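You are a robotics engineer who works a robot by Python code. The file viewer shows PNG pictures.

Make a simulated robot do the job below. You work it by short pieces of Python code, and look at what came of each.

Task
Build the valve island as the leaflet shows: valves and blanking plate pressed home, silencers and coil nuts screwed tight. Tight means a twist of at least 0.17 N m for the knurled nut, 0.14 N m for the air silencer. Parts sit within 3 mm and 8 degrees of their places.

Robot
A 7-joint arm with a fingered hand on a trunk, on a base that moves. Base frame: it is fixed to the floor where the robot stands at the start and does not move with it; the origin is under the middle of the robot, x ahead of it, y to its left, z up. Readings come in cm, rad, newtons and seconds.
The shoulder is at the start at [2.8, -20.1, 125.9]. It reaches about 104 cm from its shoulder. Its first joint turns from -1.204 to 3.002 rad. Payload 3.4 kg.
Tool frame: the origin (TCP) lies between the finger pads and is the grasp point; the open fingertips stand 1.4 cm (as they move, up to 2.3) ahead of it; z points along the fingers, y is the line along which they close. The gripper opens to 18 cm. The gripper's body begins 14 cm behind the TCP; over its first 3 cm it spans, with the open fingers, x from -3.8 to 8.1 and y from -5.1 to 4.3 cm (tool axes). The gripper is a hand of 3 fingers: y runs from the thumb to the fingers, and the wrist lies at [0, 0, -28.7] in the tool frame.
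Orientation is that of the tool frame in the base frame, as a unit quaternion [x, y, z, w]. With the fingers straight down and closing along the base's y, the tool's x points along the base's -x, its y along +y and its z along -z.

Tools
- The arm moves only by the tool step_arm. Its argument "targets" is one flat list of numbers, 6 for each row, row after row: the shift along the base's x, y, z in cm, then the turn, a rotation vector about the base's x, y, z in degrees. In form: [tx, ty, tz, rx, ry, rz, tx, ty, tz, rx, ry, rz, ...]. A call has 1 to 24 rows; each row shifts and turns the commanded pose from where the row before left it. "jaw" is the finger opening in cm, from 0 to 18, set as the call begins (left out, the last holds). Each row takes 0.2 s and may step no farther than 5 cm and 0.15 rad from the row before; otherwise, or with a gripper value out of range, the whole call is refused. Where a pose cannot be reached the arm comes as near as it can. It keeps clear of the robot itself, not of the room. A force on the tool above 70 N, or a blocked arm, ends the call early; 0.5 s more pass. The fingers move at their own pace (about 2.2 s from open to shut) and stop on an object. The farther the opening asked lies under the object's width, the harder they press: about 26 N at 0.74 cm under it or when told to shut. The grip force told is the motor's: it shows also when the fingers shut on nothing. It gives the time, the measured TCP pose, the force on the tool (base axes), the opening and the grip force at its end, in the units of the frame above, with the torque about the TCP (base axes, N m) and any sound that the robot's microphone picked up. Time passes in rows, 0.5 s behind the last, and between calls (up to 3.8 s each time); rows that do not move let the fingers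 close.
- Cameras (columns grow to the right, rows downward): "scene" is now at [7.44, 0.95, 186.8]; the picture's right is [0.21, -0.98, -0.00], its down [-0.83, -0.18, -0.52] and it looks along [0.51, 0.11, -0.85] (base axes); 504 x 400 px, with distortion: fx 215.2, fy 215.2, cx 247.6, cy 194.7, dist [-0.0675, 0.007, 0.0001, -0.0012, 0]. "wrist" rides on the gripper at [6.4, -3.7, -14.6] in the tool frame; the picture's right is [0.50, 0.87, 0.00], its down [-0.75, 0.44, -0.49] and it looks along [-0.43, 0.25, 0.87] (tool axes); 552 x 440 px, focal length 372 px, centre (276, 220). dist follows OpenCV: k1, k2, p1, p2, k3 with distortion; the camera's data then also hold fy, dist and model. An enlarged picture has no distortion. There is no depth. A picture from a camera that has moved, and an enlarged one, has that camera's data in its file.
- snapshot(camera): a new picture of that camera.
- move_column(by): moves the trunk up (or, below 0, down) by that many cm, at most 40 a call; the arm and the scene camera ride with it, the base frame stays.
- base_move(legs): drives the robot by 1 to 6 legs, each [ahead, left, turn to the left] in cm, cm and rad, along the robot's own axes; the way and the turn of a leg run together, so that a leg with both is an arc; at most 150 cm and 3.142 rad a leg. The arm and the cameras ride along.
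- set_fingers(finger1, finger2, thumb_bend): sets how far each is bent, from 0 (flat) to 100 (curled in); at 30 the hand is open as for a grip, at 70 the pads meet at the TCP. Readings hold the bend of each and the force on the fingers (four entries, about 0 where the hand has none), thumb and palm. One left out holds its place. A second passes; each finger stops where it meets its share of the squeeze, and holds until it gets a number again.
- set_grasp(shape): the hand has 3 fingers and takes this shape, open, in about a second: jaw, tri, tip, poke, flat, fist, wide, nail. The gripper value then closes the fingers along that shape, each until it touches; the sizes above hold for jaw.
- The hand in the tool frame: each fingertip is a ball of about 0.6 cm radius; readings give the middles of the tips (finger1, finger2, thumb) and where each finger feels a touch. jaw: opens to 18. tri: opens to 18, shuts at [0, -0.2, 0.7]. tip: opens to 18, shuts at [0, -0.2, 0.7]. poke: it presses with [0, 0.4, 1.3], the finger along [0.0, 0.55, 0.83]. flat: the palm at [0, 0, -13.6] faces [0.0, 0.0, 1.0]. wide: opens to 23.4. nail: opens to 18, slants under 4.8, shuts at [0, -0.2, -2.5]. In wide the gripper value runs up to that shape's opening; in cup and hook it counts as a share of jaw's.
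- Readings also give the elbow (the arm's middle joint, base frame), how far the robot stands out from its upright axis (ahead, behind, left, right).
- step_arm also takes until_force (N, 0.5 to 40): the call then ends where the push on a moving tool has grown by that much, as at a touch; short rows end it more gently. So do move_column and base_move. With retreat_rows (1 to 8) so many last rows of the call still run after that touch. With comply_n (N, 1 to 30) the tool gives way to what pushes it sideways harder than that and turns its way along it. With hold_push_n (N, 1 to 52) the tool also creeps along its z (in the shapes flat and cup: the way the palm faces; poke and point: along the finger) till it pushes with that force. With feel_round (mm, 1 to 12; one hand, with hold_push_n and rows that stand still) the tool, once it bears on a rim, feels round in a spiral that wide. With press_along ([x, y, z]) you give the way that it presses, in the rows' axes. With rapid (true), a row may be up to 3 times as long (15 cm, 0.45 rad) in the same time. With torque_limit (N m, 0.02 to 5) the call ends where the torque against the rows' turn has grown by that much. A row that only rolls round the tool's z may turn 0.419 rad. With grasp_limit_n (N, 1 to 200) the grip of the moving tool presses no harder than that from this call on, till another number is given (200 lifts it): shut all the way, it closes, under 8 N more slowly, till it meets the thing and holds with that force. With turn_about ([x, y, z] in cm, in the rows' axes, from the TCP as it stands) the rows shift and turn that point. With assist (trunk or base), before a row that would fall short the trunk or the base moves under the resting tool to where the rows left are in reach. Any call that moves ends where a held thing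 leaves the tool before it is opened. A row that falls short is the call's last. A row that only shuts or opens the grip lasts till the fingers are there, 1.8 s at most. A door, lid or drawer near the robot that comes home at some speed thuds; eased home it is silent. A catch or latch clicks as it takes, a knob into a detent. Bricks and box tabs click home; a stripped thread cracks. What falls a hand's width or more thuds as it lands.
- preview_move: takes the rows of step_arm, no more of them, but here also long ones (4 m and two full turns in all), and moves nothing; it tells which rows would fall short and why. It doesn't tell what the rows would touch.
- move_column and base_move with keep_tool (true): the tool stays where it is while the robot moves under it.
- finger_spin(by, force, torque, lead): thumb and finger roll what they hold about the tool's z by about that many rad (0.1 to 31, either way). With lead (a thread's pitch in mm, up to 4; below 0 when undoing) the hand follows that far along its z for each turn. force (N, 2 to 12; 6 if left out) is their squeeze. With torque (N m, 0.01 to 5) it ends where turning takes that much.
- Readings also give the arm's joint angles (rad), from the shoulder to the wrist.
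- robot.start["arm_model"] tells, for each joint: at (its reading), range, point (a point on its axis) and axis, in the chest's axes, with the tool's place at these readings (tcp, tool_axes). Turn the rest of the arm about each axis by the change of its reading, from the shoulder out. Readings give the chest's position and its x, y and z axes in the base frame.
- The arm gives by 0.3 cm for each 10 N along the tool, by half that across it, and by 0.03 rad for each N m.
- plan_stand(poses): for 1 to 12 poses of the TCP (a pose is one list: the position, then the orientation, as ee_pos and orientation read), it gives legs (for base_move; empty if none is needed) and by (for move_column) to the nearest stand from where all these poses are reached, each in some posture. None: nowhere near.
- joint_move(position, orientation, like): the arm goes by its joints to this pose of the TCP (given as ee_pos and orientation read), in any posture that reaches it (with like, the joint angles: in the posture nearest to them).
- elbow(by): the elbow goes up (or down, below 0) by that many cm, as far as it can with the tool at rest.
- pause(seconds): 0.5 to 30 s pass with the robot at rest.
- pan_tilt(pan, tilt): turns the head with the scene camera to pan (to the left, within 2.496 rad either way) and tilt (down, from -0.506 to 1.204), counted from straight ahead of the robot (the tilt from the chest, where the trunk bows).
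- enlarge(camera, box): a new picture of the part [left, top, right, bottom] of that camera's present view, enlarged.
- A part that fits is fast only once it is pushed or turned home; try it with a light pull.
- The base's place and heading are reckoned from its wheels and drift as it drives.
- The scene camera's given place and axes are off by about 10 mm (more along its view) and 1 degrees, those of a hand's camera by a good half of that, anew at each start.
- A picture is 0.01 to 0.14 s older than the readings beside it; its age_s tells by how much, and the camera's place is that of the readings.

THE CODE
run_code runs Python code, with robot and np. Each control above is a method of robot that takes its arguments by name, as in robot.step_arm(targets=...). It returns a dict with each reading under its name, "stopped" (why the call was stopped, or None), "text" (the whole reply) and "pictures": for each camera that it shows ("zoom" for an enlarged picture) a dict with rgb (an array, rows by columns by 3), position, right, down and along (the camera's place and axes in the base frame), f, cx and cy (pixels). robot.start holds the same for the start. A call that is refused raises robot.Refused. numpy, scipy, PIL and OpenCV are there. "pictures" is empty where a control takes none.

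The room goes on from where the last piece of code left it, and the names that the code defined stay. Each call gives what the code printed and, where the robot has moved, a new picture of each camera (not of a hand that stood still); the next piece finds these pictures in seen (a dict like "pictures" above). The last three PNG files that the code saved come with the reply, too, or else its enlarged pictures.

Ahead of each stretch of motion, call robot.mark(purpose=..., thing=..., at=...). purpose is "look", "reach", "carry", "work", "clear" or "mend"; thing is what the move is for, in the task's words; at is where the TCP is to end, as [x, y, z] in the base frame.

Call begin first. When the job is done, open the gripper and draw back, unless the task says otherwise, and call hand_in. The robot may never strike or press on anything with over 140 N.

Request:
begin()

```text
The code runs in /workdir/runs/start0.
time: 0.0
ee_pos: [24.29, -46.64, 116.39]
orientation: [0.001, 1.0, 0.001, 0.0]
wrist_force: [-0.2, 0.9, 1.1]
moment: [-0.01, -0.04, 0.02]
finger_gap: 17.96
grasp_force: 0.0
shape: jaw
bend: [30.0, 30.0, 30.0]
finger forces: [0.0, 0.0, 0.1, 0.0, 0.0, 0.0]
fingertips: [[8.28, 4.79, 0.68], [-8.32, 4.69, 0.66], [0.01, -9.61, 0.67]]
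joint angles: [1.829, -0.223, 1.033, 2.386, 0.979, 1.78, -0.719]
elbow: [39.61, -14.39, 136.09]
trunk travel left (down, up): [-36.5, 17.7]
robot x, y, heading: [-0.16, 0.02, 0.0]
stands out: [48.3, 28.7, 25.9, 57.1]
chest position: [1.06, -0.3, 125.88]
chest axes: [[0.9995, 0.0001, -0.0308], [0.0, 1.0, 0.0035], [0.0308, -0.0035, 0.9995]]
head pan, tilt: [0.211, 1.021]
at 0 s; pictures: scene, wrist
```

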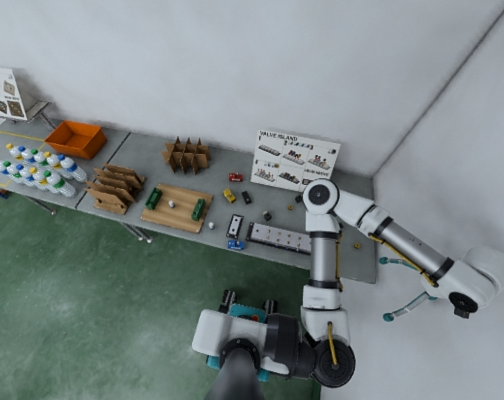

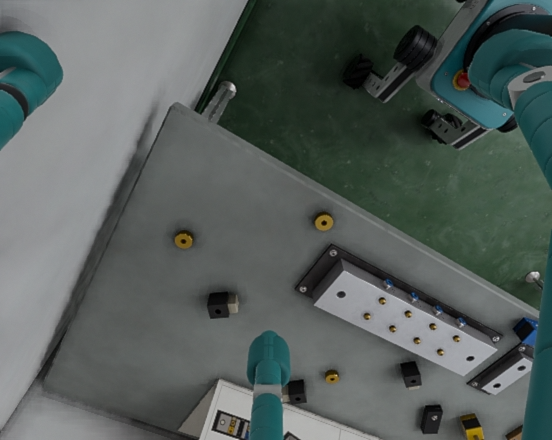

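```python
import numpy as np, cv2
from PIL import Image
print(robot.start.keys())
print(robot.start['arm_model'])
for k,v in robot.start['pictures'].items():
    print(k,{a:b for a,b in v.items() if a!='rgb'})
def save(p,name,scale=1):
    im=Image.fromarray(p['rgb'] if isinstance(p,dict) else p)
    if scale!=1: im=im.resize((int(im.width*scale),int(im.height*scale)),Image.LANCZOS)
    im.save(name)
r=robot.enlarge(camera='scene',box=[245,122,345,200])
print(r['text']); print({a:b for a,b in r['pictures']['zoom'].items() if a!='rgb'}, r['pictures']['zoom']['rgb'].shape)
save(r['pictures']['zoom'],'leaf.png',2)
r=robot.enlarge(camera='scene',box=[205,165,330,265])
save(r['pictures']['zoom'],'parts.png',2)
```

```text
dict_keys(['stopped', 'text', 'time', 'ee_pos', 'orientation', 'wrist_force', 'moment', 'finger_gap', 'grasp_force', 'shape', 'bend', 'finger forces', 'fingertips', 'joint angles', 'elbow', 'trunk travel left (down, up)', 'robot x, y, heading', 'stands out', 'chest position', 'chest axes', 'head pan, tilt', 'pictures', 'arm_model'])
{'at': [1.82841, -0.22288, 1.03236, 2.38674, 0.97913, 1.78093, -0.71925], 'range': [[-1.15192, 2.96706], [-0.40143, 2.56563], [-2.56563, 2.56563], [0.03491, 2.51327], [-2.86234, 2.86234], [-2.00713, 2.00713], [-3.00197, 3.00197]], 'point': [[1.68, -12.16, 0.09], [1.68, -19.65, 0.12], [12.56, -17.09, 3.01], [38.11, -13.8, 11.5], [32.9, -23.61, 15.52], [22.15, -45.71, 20.37], [22.33, -45.75, 14.87]], 'axis': [[-0.0001, -1.0, 0.0035], [0.2573, -0.0034, -0.9663], [0.9425, 0.2218, 0.2501], [0.3303, -0.5029, -0.7987], [-0.6512, -0.734, 0.1928], [0.7513, -0.6594, 0.0276], [0.0313, -0.0061, -0.9995]], 'slides': [False, False, False, False, False, False, False], 'tcp': [23.05, -45.89, -8.34], 'tool_axes': [[-0.9995, 0.0007, -0.0313], [0.0009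, 1.0, -0.0061], [0.0313, -0.0061, -0.9995]]}
scene {'position': array([  7.44,   0.95, 186.8 ]), 'right': array([ 0.2095, -0.9778, -0.004 ]), 'down': array([-0.8346, -0.1767, -0.5217]), 'along': array([ 0.5095,  0.1126, -0.8531]), 'f': 215.2, 'cx': 247.6, 'cy': 194.7, 'fy': 215.2, 'dist': array([-0.0675,  0.007 ,  0.0001, -0.0012,  0.    ]), 'model': 'radial', 'age_s': 0.028}
wrist {'position': array([ 17.91, -50.36, 130.89]), 'right': array([-0.4997,  0.8662,  0.0036]), 'down': array([0.7559, 0.434 , 0.4902]), 'along': array([ 0.4231,  0.2476, -0.8716]), 'f': 371.8, 'cx': 276.0, 'cy': 220.0, 'age_s': 0.015}
4.92 times; it has an f, cx and cy of its own
{'position': array([  7.44,   0.95, 186.8 ]), 'right': array([ 0.2095, -0.9778, -0.004 ]), 'down': array([-0.8346, -0.1767, -0.5217]), 'along': array([ 0.5095,  0.1126, -0.8531]), 'f': 1058.6, 'cx': 12.8, 'cy': 367.7, 'age_s': 0.028} (396, 504, 3)
at 0 s; pictures: leaf.png, parts.png
```

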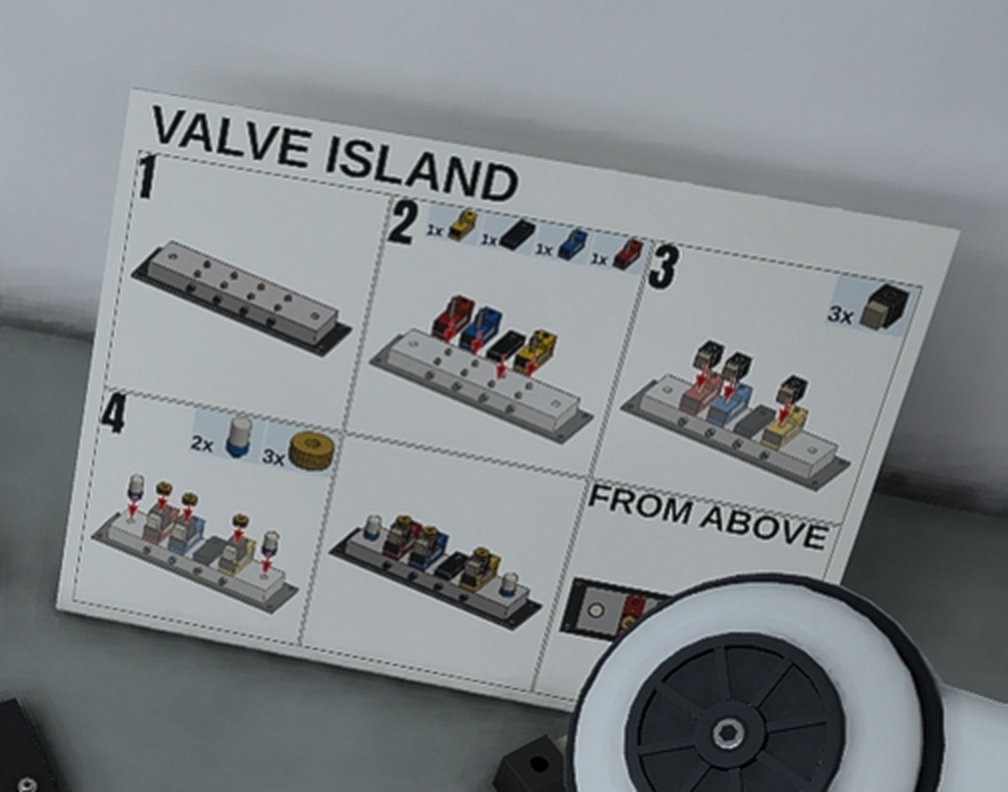

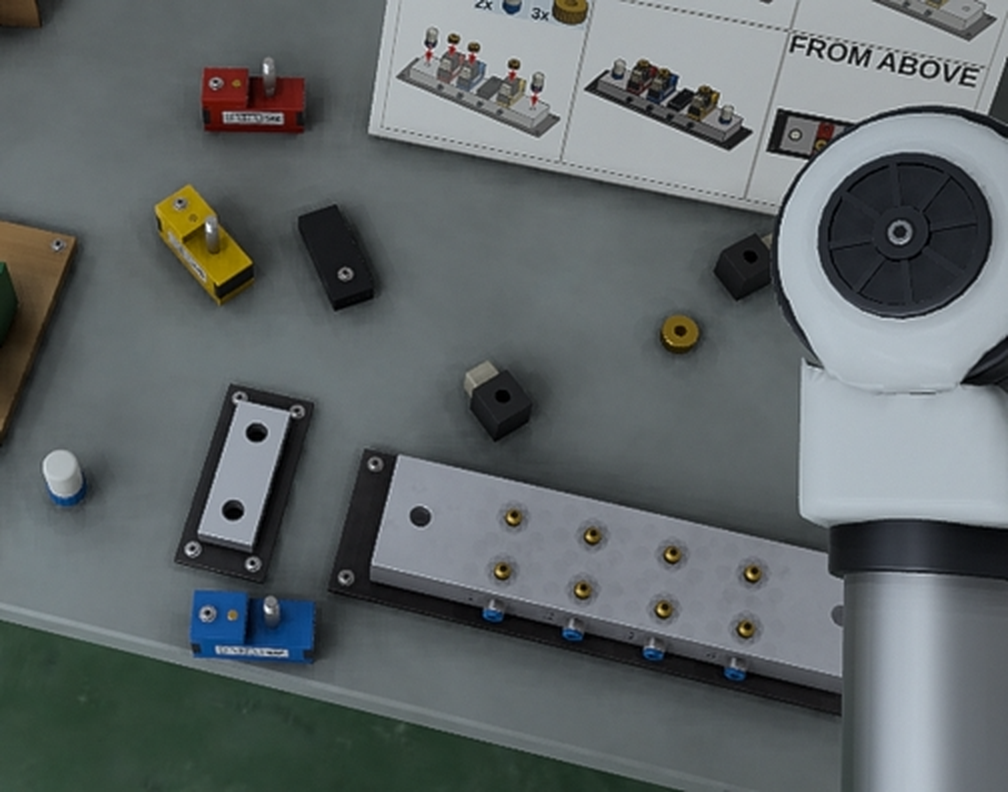

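```python
r=robot.enlarge(camera='scene',box=[278,138,318,170]); save(r['pictures']['zoom'],'a.png',2.5)
r=robot.enlarge(camera='scene',box=[302,142,342,174]); save(r['pictures']['zoom'],'b.png',2.5)
r=robot.enlarge(camera='scene',box=[250,156,310,194]); save(r['pictures']['zoom'],'c.png',2.8)
```

```text
at 0 s; pictures: a.png, b.png, c.png
```

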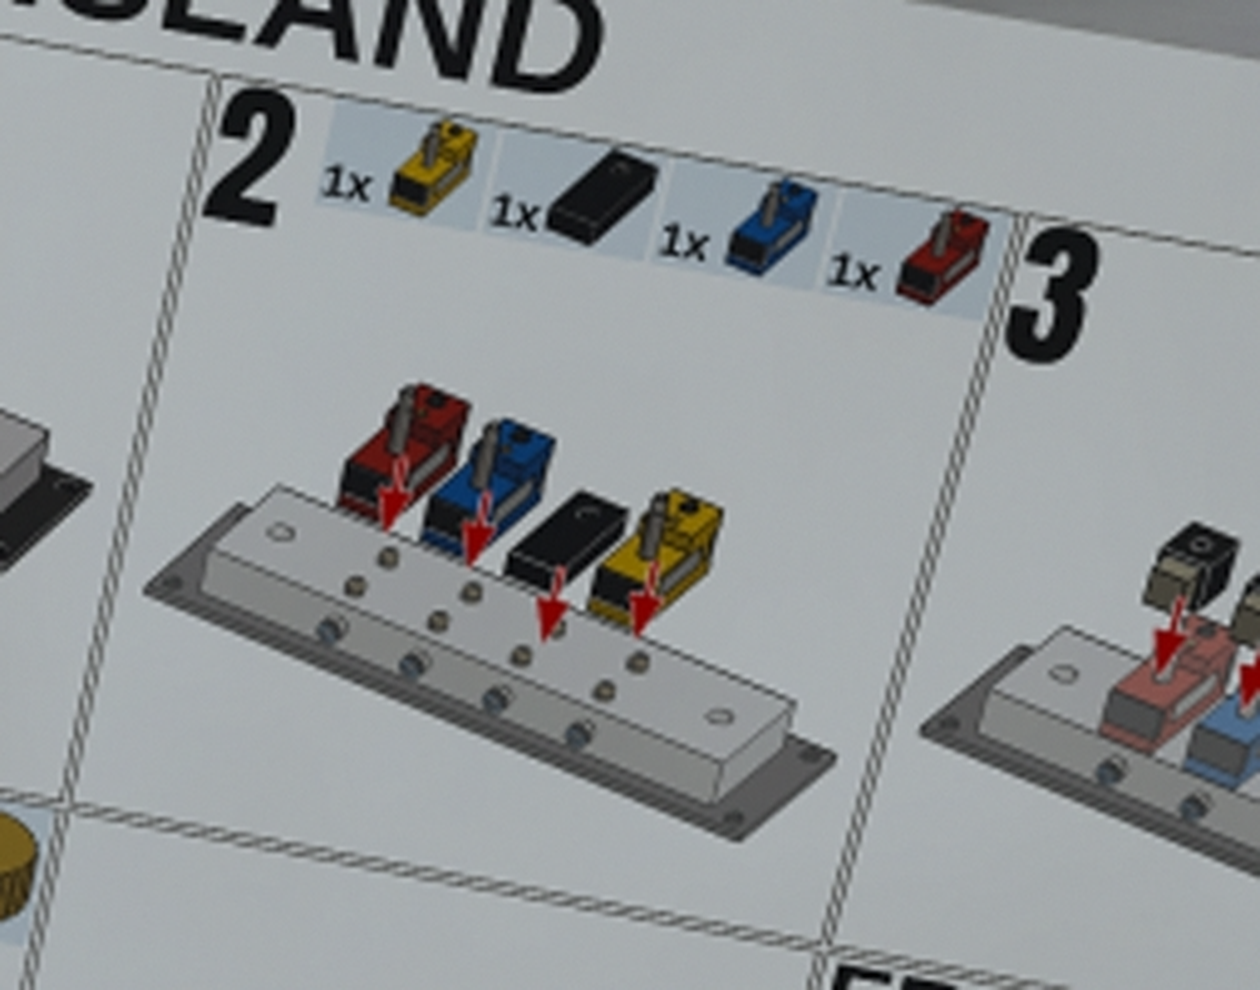

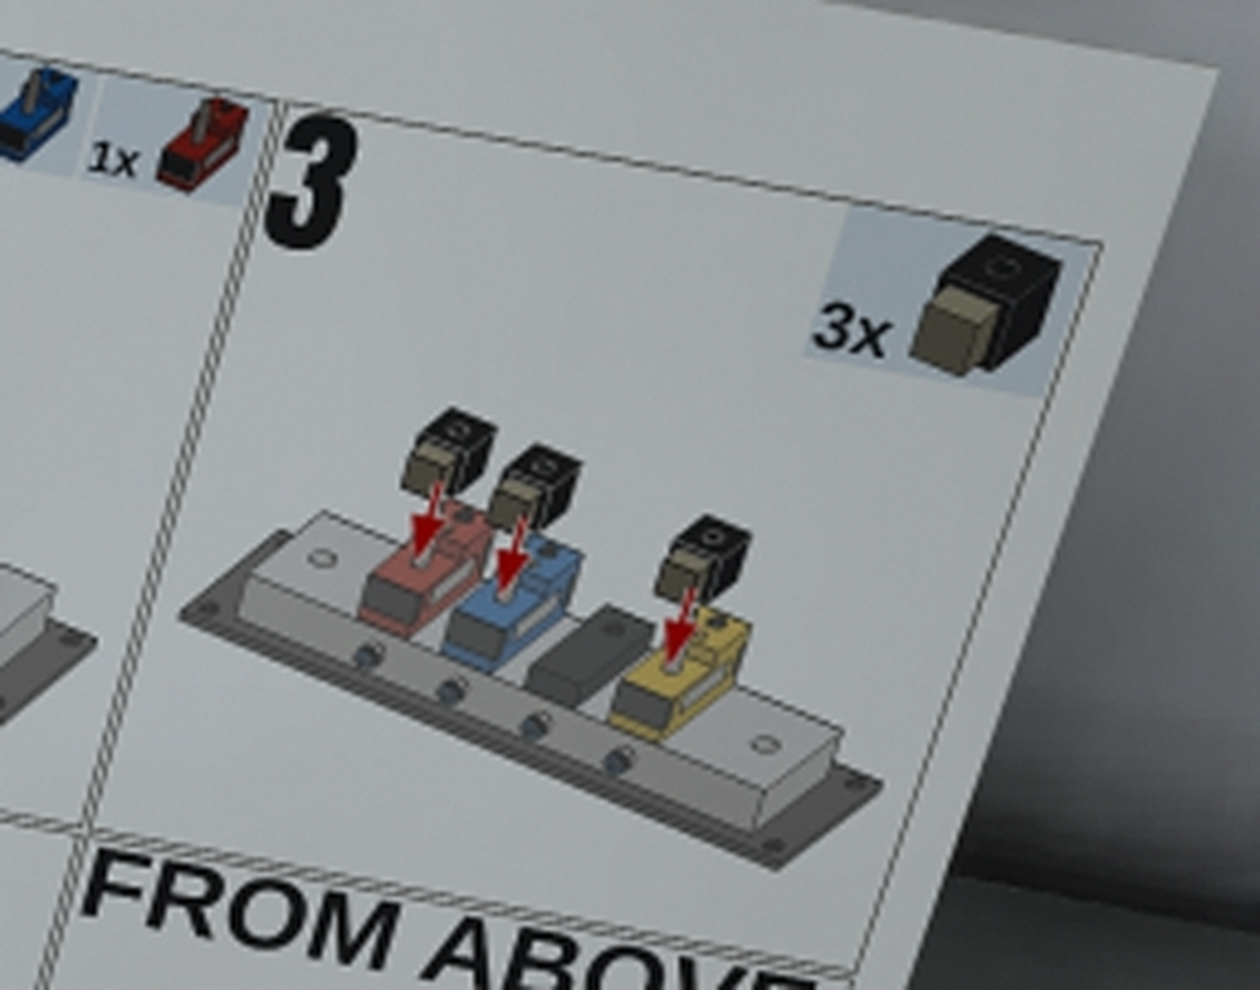

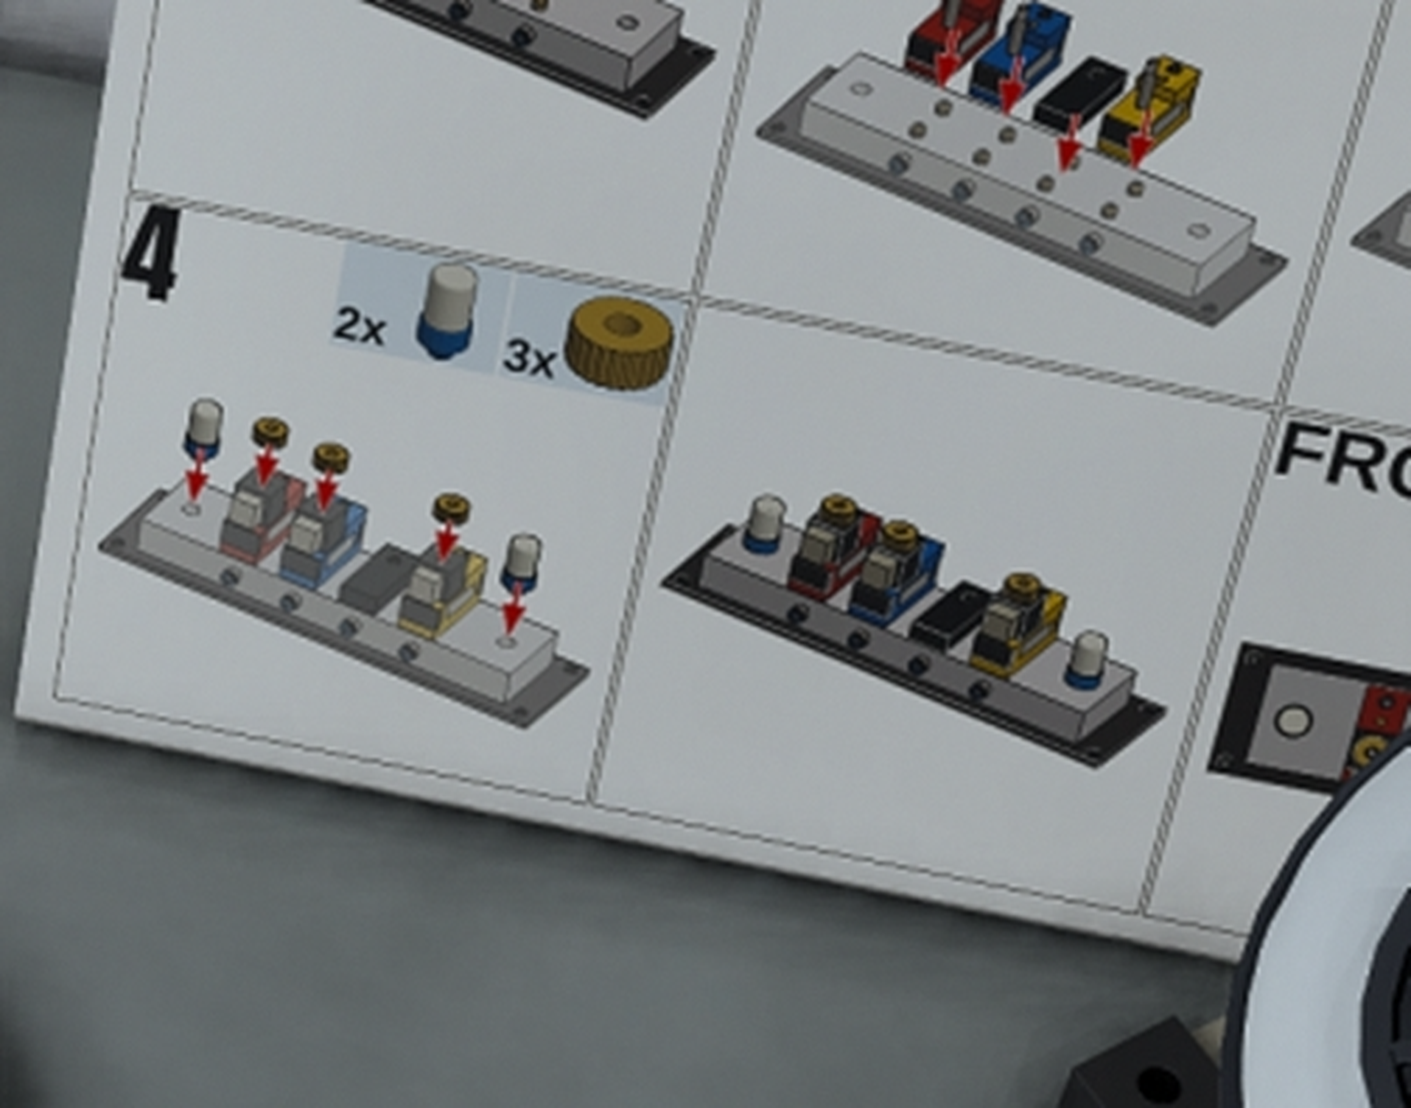

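```python
r=robot.enlarge(camera='scene',box=[130,160,250,255]); save(r['pictures']['zoom'],'a.png',2.2)
r=robot.enlarge(camera='wrist',box=[280,220,552,440]); save(r['pictures']['zoom'],'b.png',2.2)
r=robot.enlarge(camera='wrist',box=[140,190,400,420]); save(r['pictures']['zoom'],'c.png',2.2)
```

```text
at 0 s; pictures: a.png, b.png, c.png
```

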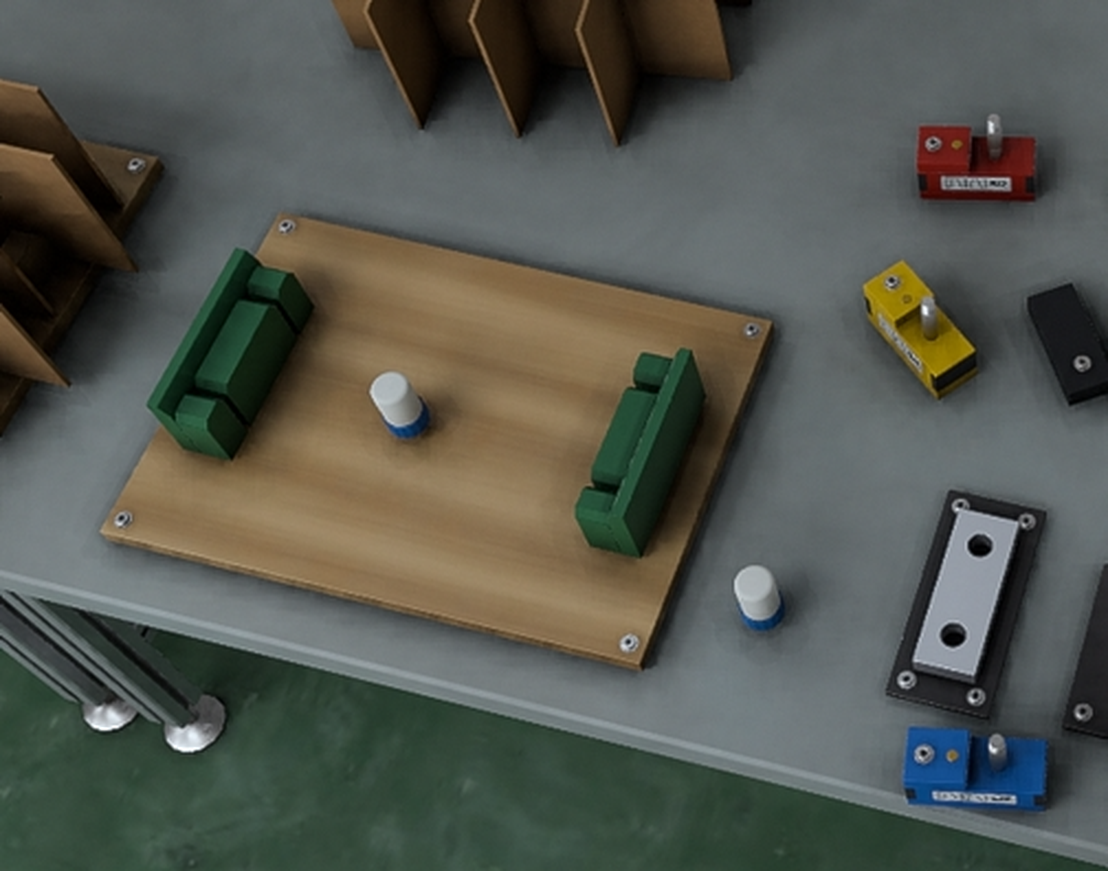

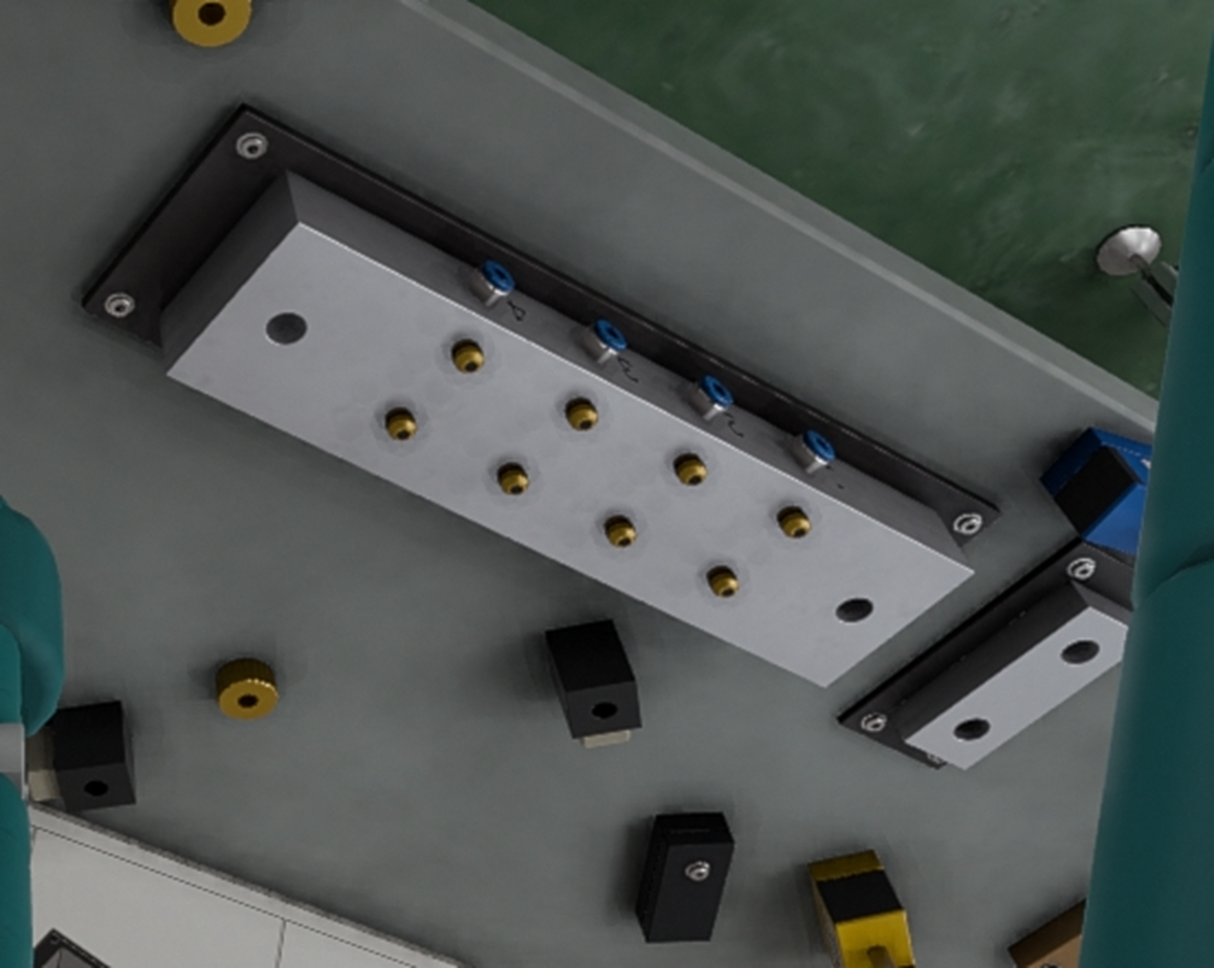

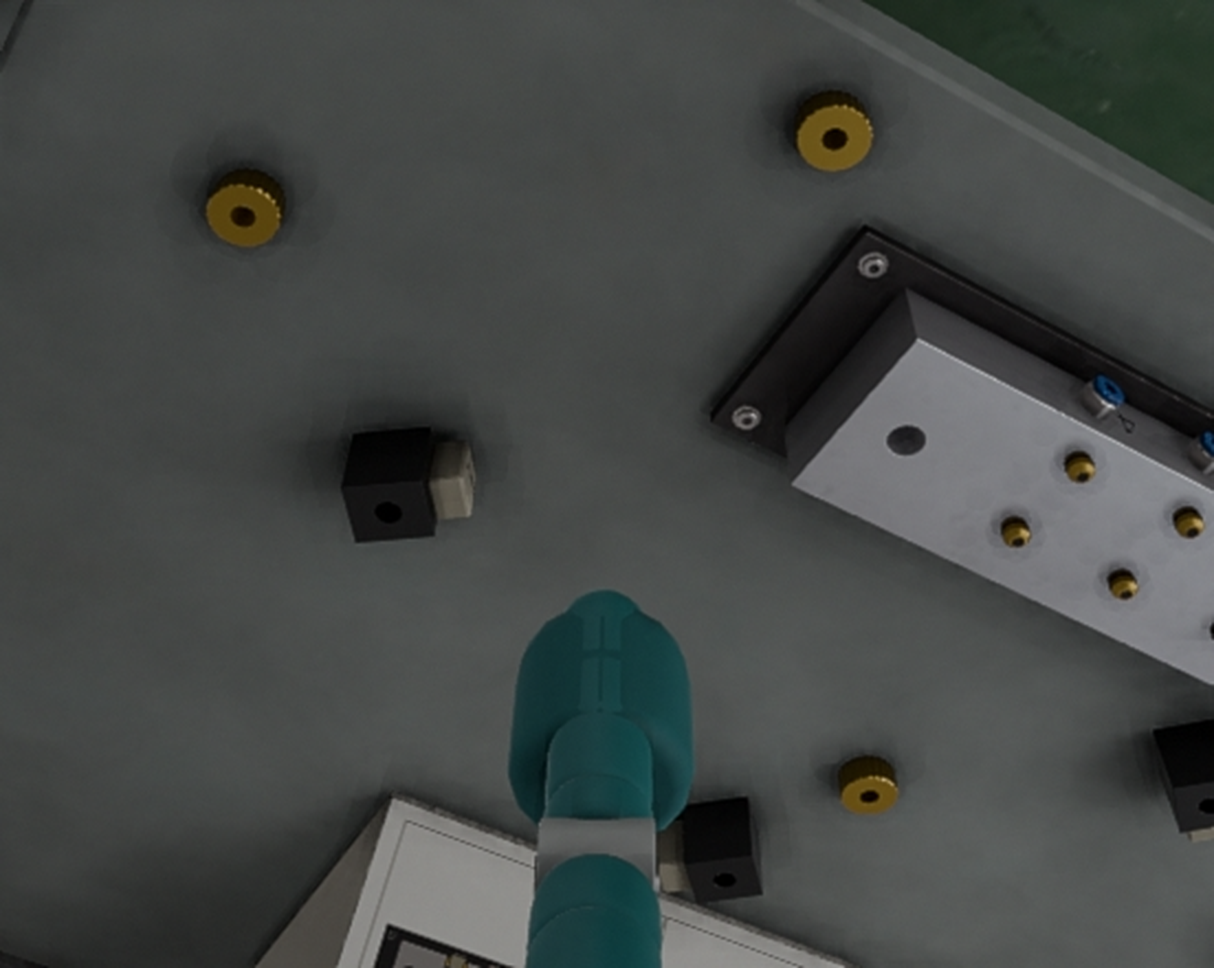

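```python
from scipy.spatial.transform import Rotation as Rot
np.set_printoptions(precision=3,suppress=True,linewidth=160)
def ray(p,u,v):
    x=(u-p['cx'])/p['f']; y=(v-p['cy'])/p.get('fy',p['f'])
    if 'dist' in p and p['dist'] is not None:
        K=np.array([[p['f'],0,p['cx']],[0,p.get('fy',p['f']),p['cy']],[0,0,1]])
        x,y=cv2.undistortPoints(np.array([[[u,v]]],float),K,np.array(p['dist']))[0,0]
    d=np.array(p['along'])+x*np.array(p['right'])+y*np.array(p['down'])
    return np.array(p['position'],float),d/np.linalg.norm(d)
def onz(p,u,v,z):
    o,d=ray(p,u,v); return o+d*(z-o[2])/d[2]
def tri(rays):
    A=np.zeros((3,3));b=np.zeros(3)
    for o,d in rays:
        M=np.eye(3)-np.outer(d,d);A+=M;b+=M@o
    X=np.linalg.solve(A,b)
    return X,[float(np.linalg.norm(np.cross(X-o,d))) for o,d in rays]
def proj(p,X):
    q=np.array(X,float)-p['position']; z=q@p['along']
    return np.array([p['cx']+p['f']*(q@p['right'])/z,p['cy']+p['f']*(q@p['down'])/z])
S1=robot.enlarge(camera='scene',box=[205,165,330,265])['pictures']['zoom']
W1=robot.enlarge(camera='wrist',box=[280,220,552,440])['pictures']['zoom']
W2=robot.enlarge(camera='wrist',box=[140,190,400,420])['pictures']['zoom']
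S2=robot.enlarge(camera='scene',box=[130,160,250,255])['pictures']['zoom']
print(S1['rgb'].shape,W1['rgb'].shape,W2['rgb'].shape)
pairs={'holeL':((420,516),(854,609)),'cornerLF':((371,564),(974,572)),'cornerLB':((398,455),(826,687)),
'screwLF':((346,577),(967,523)),'nut':((680,330),(247,700)),'coil':((502,396),(604,710)),'coil2':((750,257),(96,788)),
'plate_screw':((345,273),(698,870)),'s1f':((503,570),(794,525)),'s4f':((745,629),(469,360)),'s1b':((513,517),(724,585)),'s4b':((752,573),(402,428)),'hold1':((233,510),(1079,652)),'hold2':((256,432),(971,729))}
for k,(a,b) in pairs.items():
    X,e=tri([ray(S1,a[0]/2,a[1]/2),ray(W1,b[0]/2.2,b[1]/2.2)]); print(k,X,np.round(e,2))
```

```text
(396, 504, 3) (440, 552, 3) (440, 552, 3)
holeL [47.067  5.151 86.719] [0.56 0.56]
cornerLF [43.186  7.527 86.866] [0.62 0.62]
cornerLB [50.903  7.325 86.838] [0.51 0.51]
screwLF [43.034  9.11  83.853] [0.68 0.68]
nut [66.152 -9.945 83.518] [0.13 0.13]
coil [57.11   1.422 85.906] [0.35 0.35]
coil2 [ 72.112 -14.019  85.398] [0.05 0.05]
plate_screw [64.672 13.791 84.895] [0.45 0.45]
s1f [44.536 -0.579 87.056] [0.53 0.53]
s4f [ 44.377 -15.752  86.297] [0.34 0.34]
s1b [48.231 -0.634 87.032] [0.44 0.44]
s4b [ 48.138 -15.871  86.301] [0.27 0.27]
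hold1 [45.429 17.085 85.23 ] [0.68 0.68]
hold2 [51.192 16.965 85.148] [0.62 0.62]
at 0 s; pictures: 011_zoom.png, 012_zoom.png, 013_zoom.png
```

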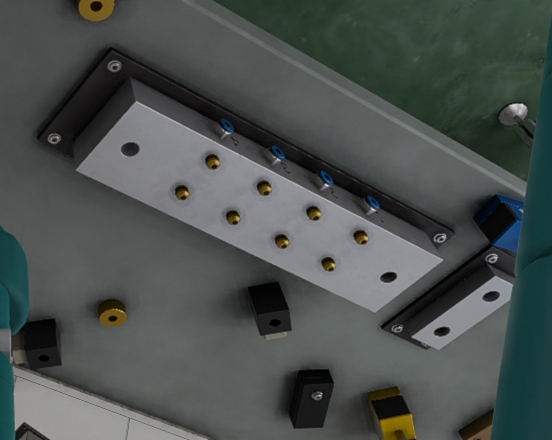

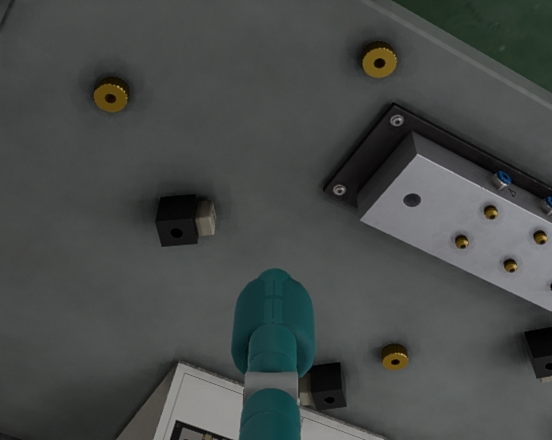

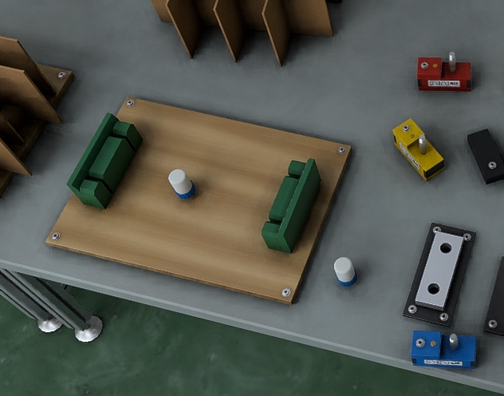

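```python
def s1(u,v,z): return onz(S1,u/2,v/2,z)
def s2(u,v,z): return onz(S2,u/2.2,v/2.2,z)
def w2(u,v,z): return onz(W2,u/2.2,v/2.2,z)
print('red',[s1(*a,83.3) for a in [(204,131),(304,132)]], s1(216,82,86.7), s1(268,62,89))
print('yel',[s1(*a,83.3) for a in [(221,304),(254,284)]], s1(180,203,86.7), s1(211,220,89))
print('blue',[s1(*a,83.3) for a in [(195,659),(313,662)]], s1(207,613,86.7), s1(271,602,89))
print('plate',[s1(*a,84.9) for a in [(298,214),(335,204),(374,286),(334,298)]])
print('sil',s2(755,582,87.5),s2(388,388,88.5))
print('nuts',w2(244,215,83.8),w2(835,138,83.8),w2(869,795,83.8))
print('coil3',w2(388,512,85.7))
print('leaflet',s1(370,134,83.2),s1(775,214,83.2),w2(392,795,82.5))
print('sofas',s2(686,350,90),s2(618,510,90),s2(240,250,90),s2(150,405,90))
print('board',s2(642,660,84.3),s2(772,320,84.3),s2(103,530,84.3))
r=robot.enlarge(camera='scene',box=[215,168,260,210]); save(r['pictures']['zoom'],'a.png',2.5)
r=robot.enlarge(camera='scene',box=[200,210,260,256]); save(r['pictures']['zoom'],'b.png',2.5)
r=robot.enlarge(camera='wrist',box=[365,280,457,354]); save(r['pictures']['zoom'],'c.png',2)
```

```text
red [array([75.962, 26.874, 83.3  ]), array([77.432, 19.476, 83.3  ])] [78.192 26.269 86.7  ] [79.112 22.415 89.   ]
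yel [array([61.77 , 21.935, 83.3  ]), array([63.837, 20.037, 83.3  ])] [67.328 26.119 86.7  ] [65.051 23.089 89.   ]
blue [array([36.721, 17.236, 83.3  ]), array([38.078,  9.946, 83.3  ])] [38.698 16.711 86.7  ] [39.448 12.737 89.   ]
plate [array([69.256, 18.019, 84.9  ]), array([70.64 , 15.596, 84.9  ]), array([64.552, 11.476, 84.9  ]), array([63.029, 14.013, 84.9  ])]
sil [46.028 28.271 87.5  ] [52.965 52.709 88.5  ]
nuts [ 50.802 -47.174  83.8  ] [ 37.675 -30.658  83.8  ] [ 65.642 -10.217  83.8  ]
coil3 [ 59.26  -37.174  85.7  ]
leaflet [78.349 14.587 83.2  ] [ 77.502 -15.788  83.2  ] [ 78.002 -28.458  82.5  ]
sofas [58.273 35.867 90.   ] [47.625 36.323 90.   ] [59.381 64.434 90.   ] [48.378 64.883 90.   ]
board [41.388 33.977 84.3  ] [64.455 33.35  84.3  ] [42.487 67.53  84.3  ]
at 0 s; pictures: a.png, b.png, c.png
```

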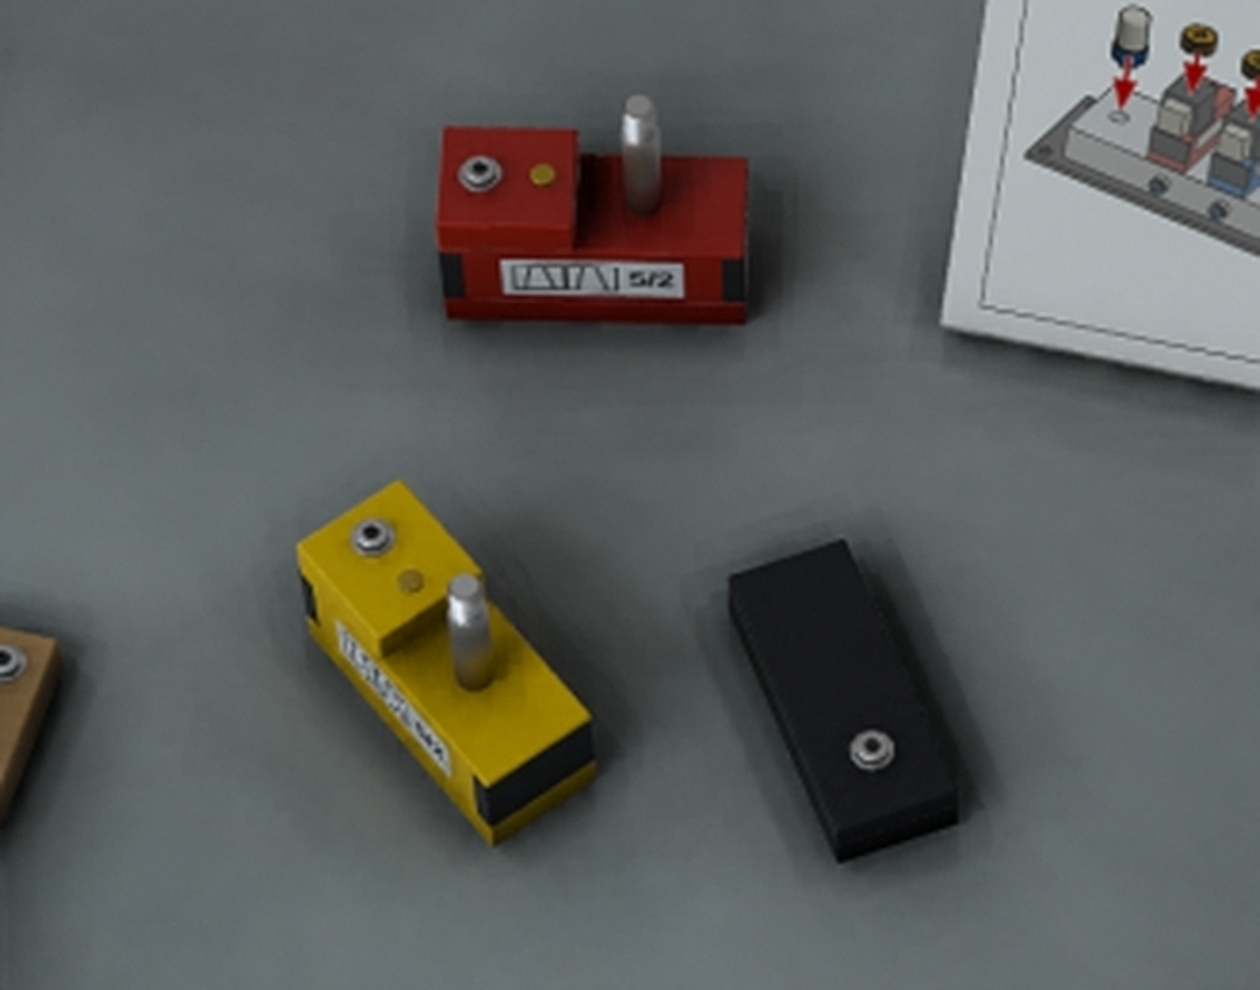

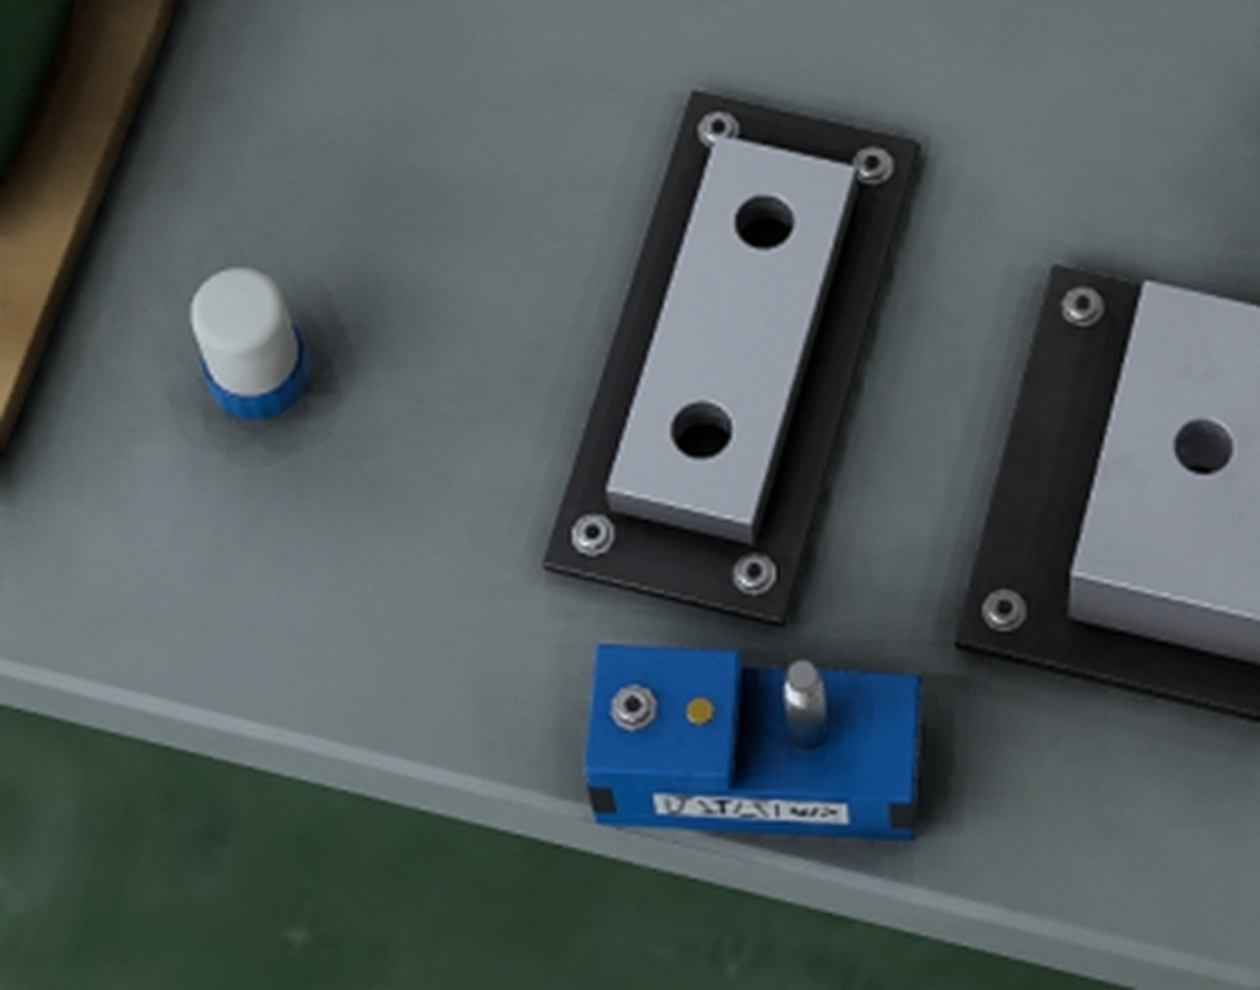

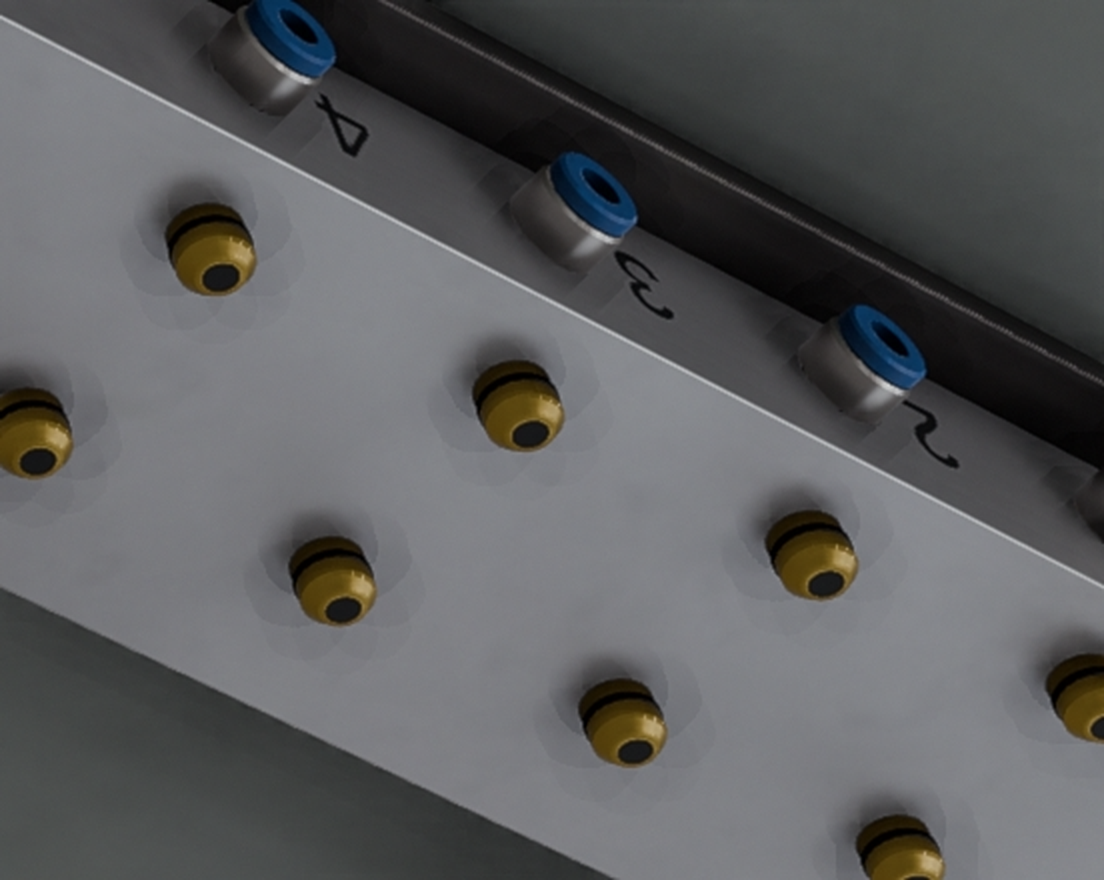

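```python
r=robot.enlarge(camera='scene',box=[365,225,504,335]); save(r['pictures']['zoom'],'a.png',2.2)
r=robot.enlarge(camera='wrist',box=[0,10,180,160]); save(r['pictures']['zoom'],'b.png',1.5)
r=robot.snapshot(camera='wrist'); save(r['pictures']['wrist'],'c.png',2)
def Rdown(yaw):
    # yaw (deg) about base z from the standard fingers-down pose
    return Rot.from_euler('z',yaw,degrees=True)*Rot.from_quat([0,1,0,0])
for name,P in dict(red=[78,23,86],yel=[65,23,86],blue=[39,14,86],st1=[46.5,-0.6,88],st4=[46.5,-16,88],nut=[51,-47,84],coil2=[72,-14,85],sil2=[53,52,87]).items():
    out=[]
    for yaw in range(-180,180,45):
        s=robot.plan_stand(poses=[P+list(Rdown(yaw).as_quat())])
        out.append((yaw,s.get('legs'),s.get('by')))
    print(name,out)
print(s['text'])
```

```text
red [(-180, [[22.5, 15.0, 0.0]], 0.0), (-135, [[22.5, 15.0, 0.0]], 0.0), (-90, [[22.5, 15.0, 0.0]], 0.0), (-45, [[22.5, 15.0, 0.0]], 0.0), (0, [[22.5, 15.0, 0.0]], 0.0), (45, [[22.5, 15.0, 0.0]], 0.0), (90, [[22.5, 15.0, 0.0]], 0.0), (135, [[22.5, 15.0, 0.0]], 0.0)]
yel [(-180, [[15.0, 7.5, 0.0]], 0.0), (-135, [[15.0, 7.5, 0.0]], 0.0), (-90, [[15.0, 7.5, 0.0]], 0.0), (-45, [[15.0, 7.5, 0.0]], 0.0), (0, [[15.0, 7.5, 0.0]], 0.0), (45, [[15.0, 7.5, 0.0]], 0.0), (90, [[15.0, 7.5, 0.0]], 0.0), (135, [[15.0, 7.5, 0.0]], 0.0)]
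blue [(-180, [], 0.0), (-135, [], 0.0), (-90, [], 0.0), (-45, [], 0.0), (0, [], 0.0), (45, [], 0.0), (90, [], 0.0), (135, [], 0.0)]
st1 [(-180, [], 0.0), (-135, [], 0.0), (-90, [], 0.0), (-45, [], 0.0), (0, [], 0.0), (45, [], 0.0), (90, [], 0.0), (135, [], 0.0)]
st4 [(-180, [], 0.0), (-135, [], 0.0), (-90, [], 0.0), (-45, [], 0.0), (0, [], 0.0), (45, [], 0.0), (90, [], 0.0), (135, [], 0.0)]
nut [(-180, [], 0.0), (-135, [], 0.0), (-90, [], 0.0), (-45, [], 0.0), (0, [], 0.0), (45, [], 0.0), (90, [], 0.0), (135, [], 0.0)]
coil2 [(-180, [[7.5, 0.0, 0.0]], -10.0), (-135, [[7.5, 0.0, 0.0]], -10.0), (-90, [[7.5, 0.0, 0.0]], -10.0), (-45, [[7.5, 0.0, 0.0]], -10.0), (0, [[7.5, 0.0, 0.0]], -10.0), (45, [[7.5, 0.0, 0.0]], -10.0), (90, [[7.5, 0.0, 0.0]], -10.0), (135, [[7.5, 0.0, 0.0]], -10.0)]
sil2 [(-180, [[22.5, 22.5, 0.0]], 0.0), (-135, [[22.5, 22.5, 0.0]], 0.0), (-90, [[22.5, 22.5, 0.0]], 0.0), (-45, [[22.5, 22.5, 0.0]], 0.0), (0, [[22.5, 22.5, 0.0]], 0.0), (45, [[22.5, 22.5, 0.0]], 0.0), (90, [[22.5, 22.5, 0.0]], 0.0), (135, [[22.5, 22.5, 0.0]], 0.0)]
legs: [[22.5, 22.5, 0.0]]
by: 0.0
at 0 s; pictures: scene, wrist, a.png, b.png, c.png
```

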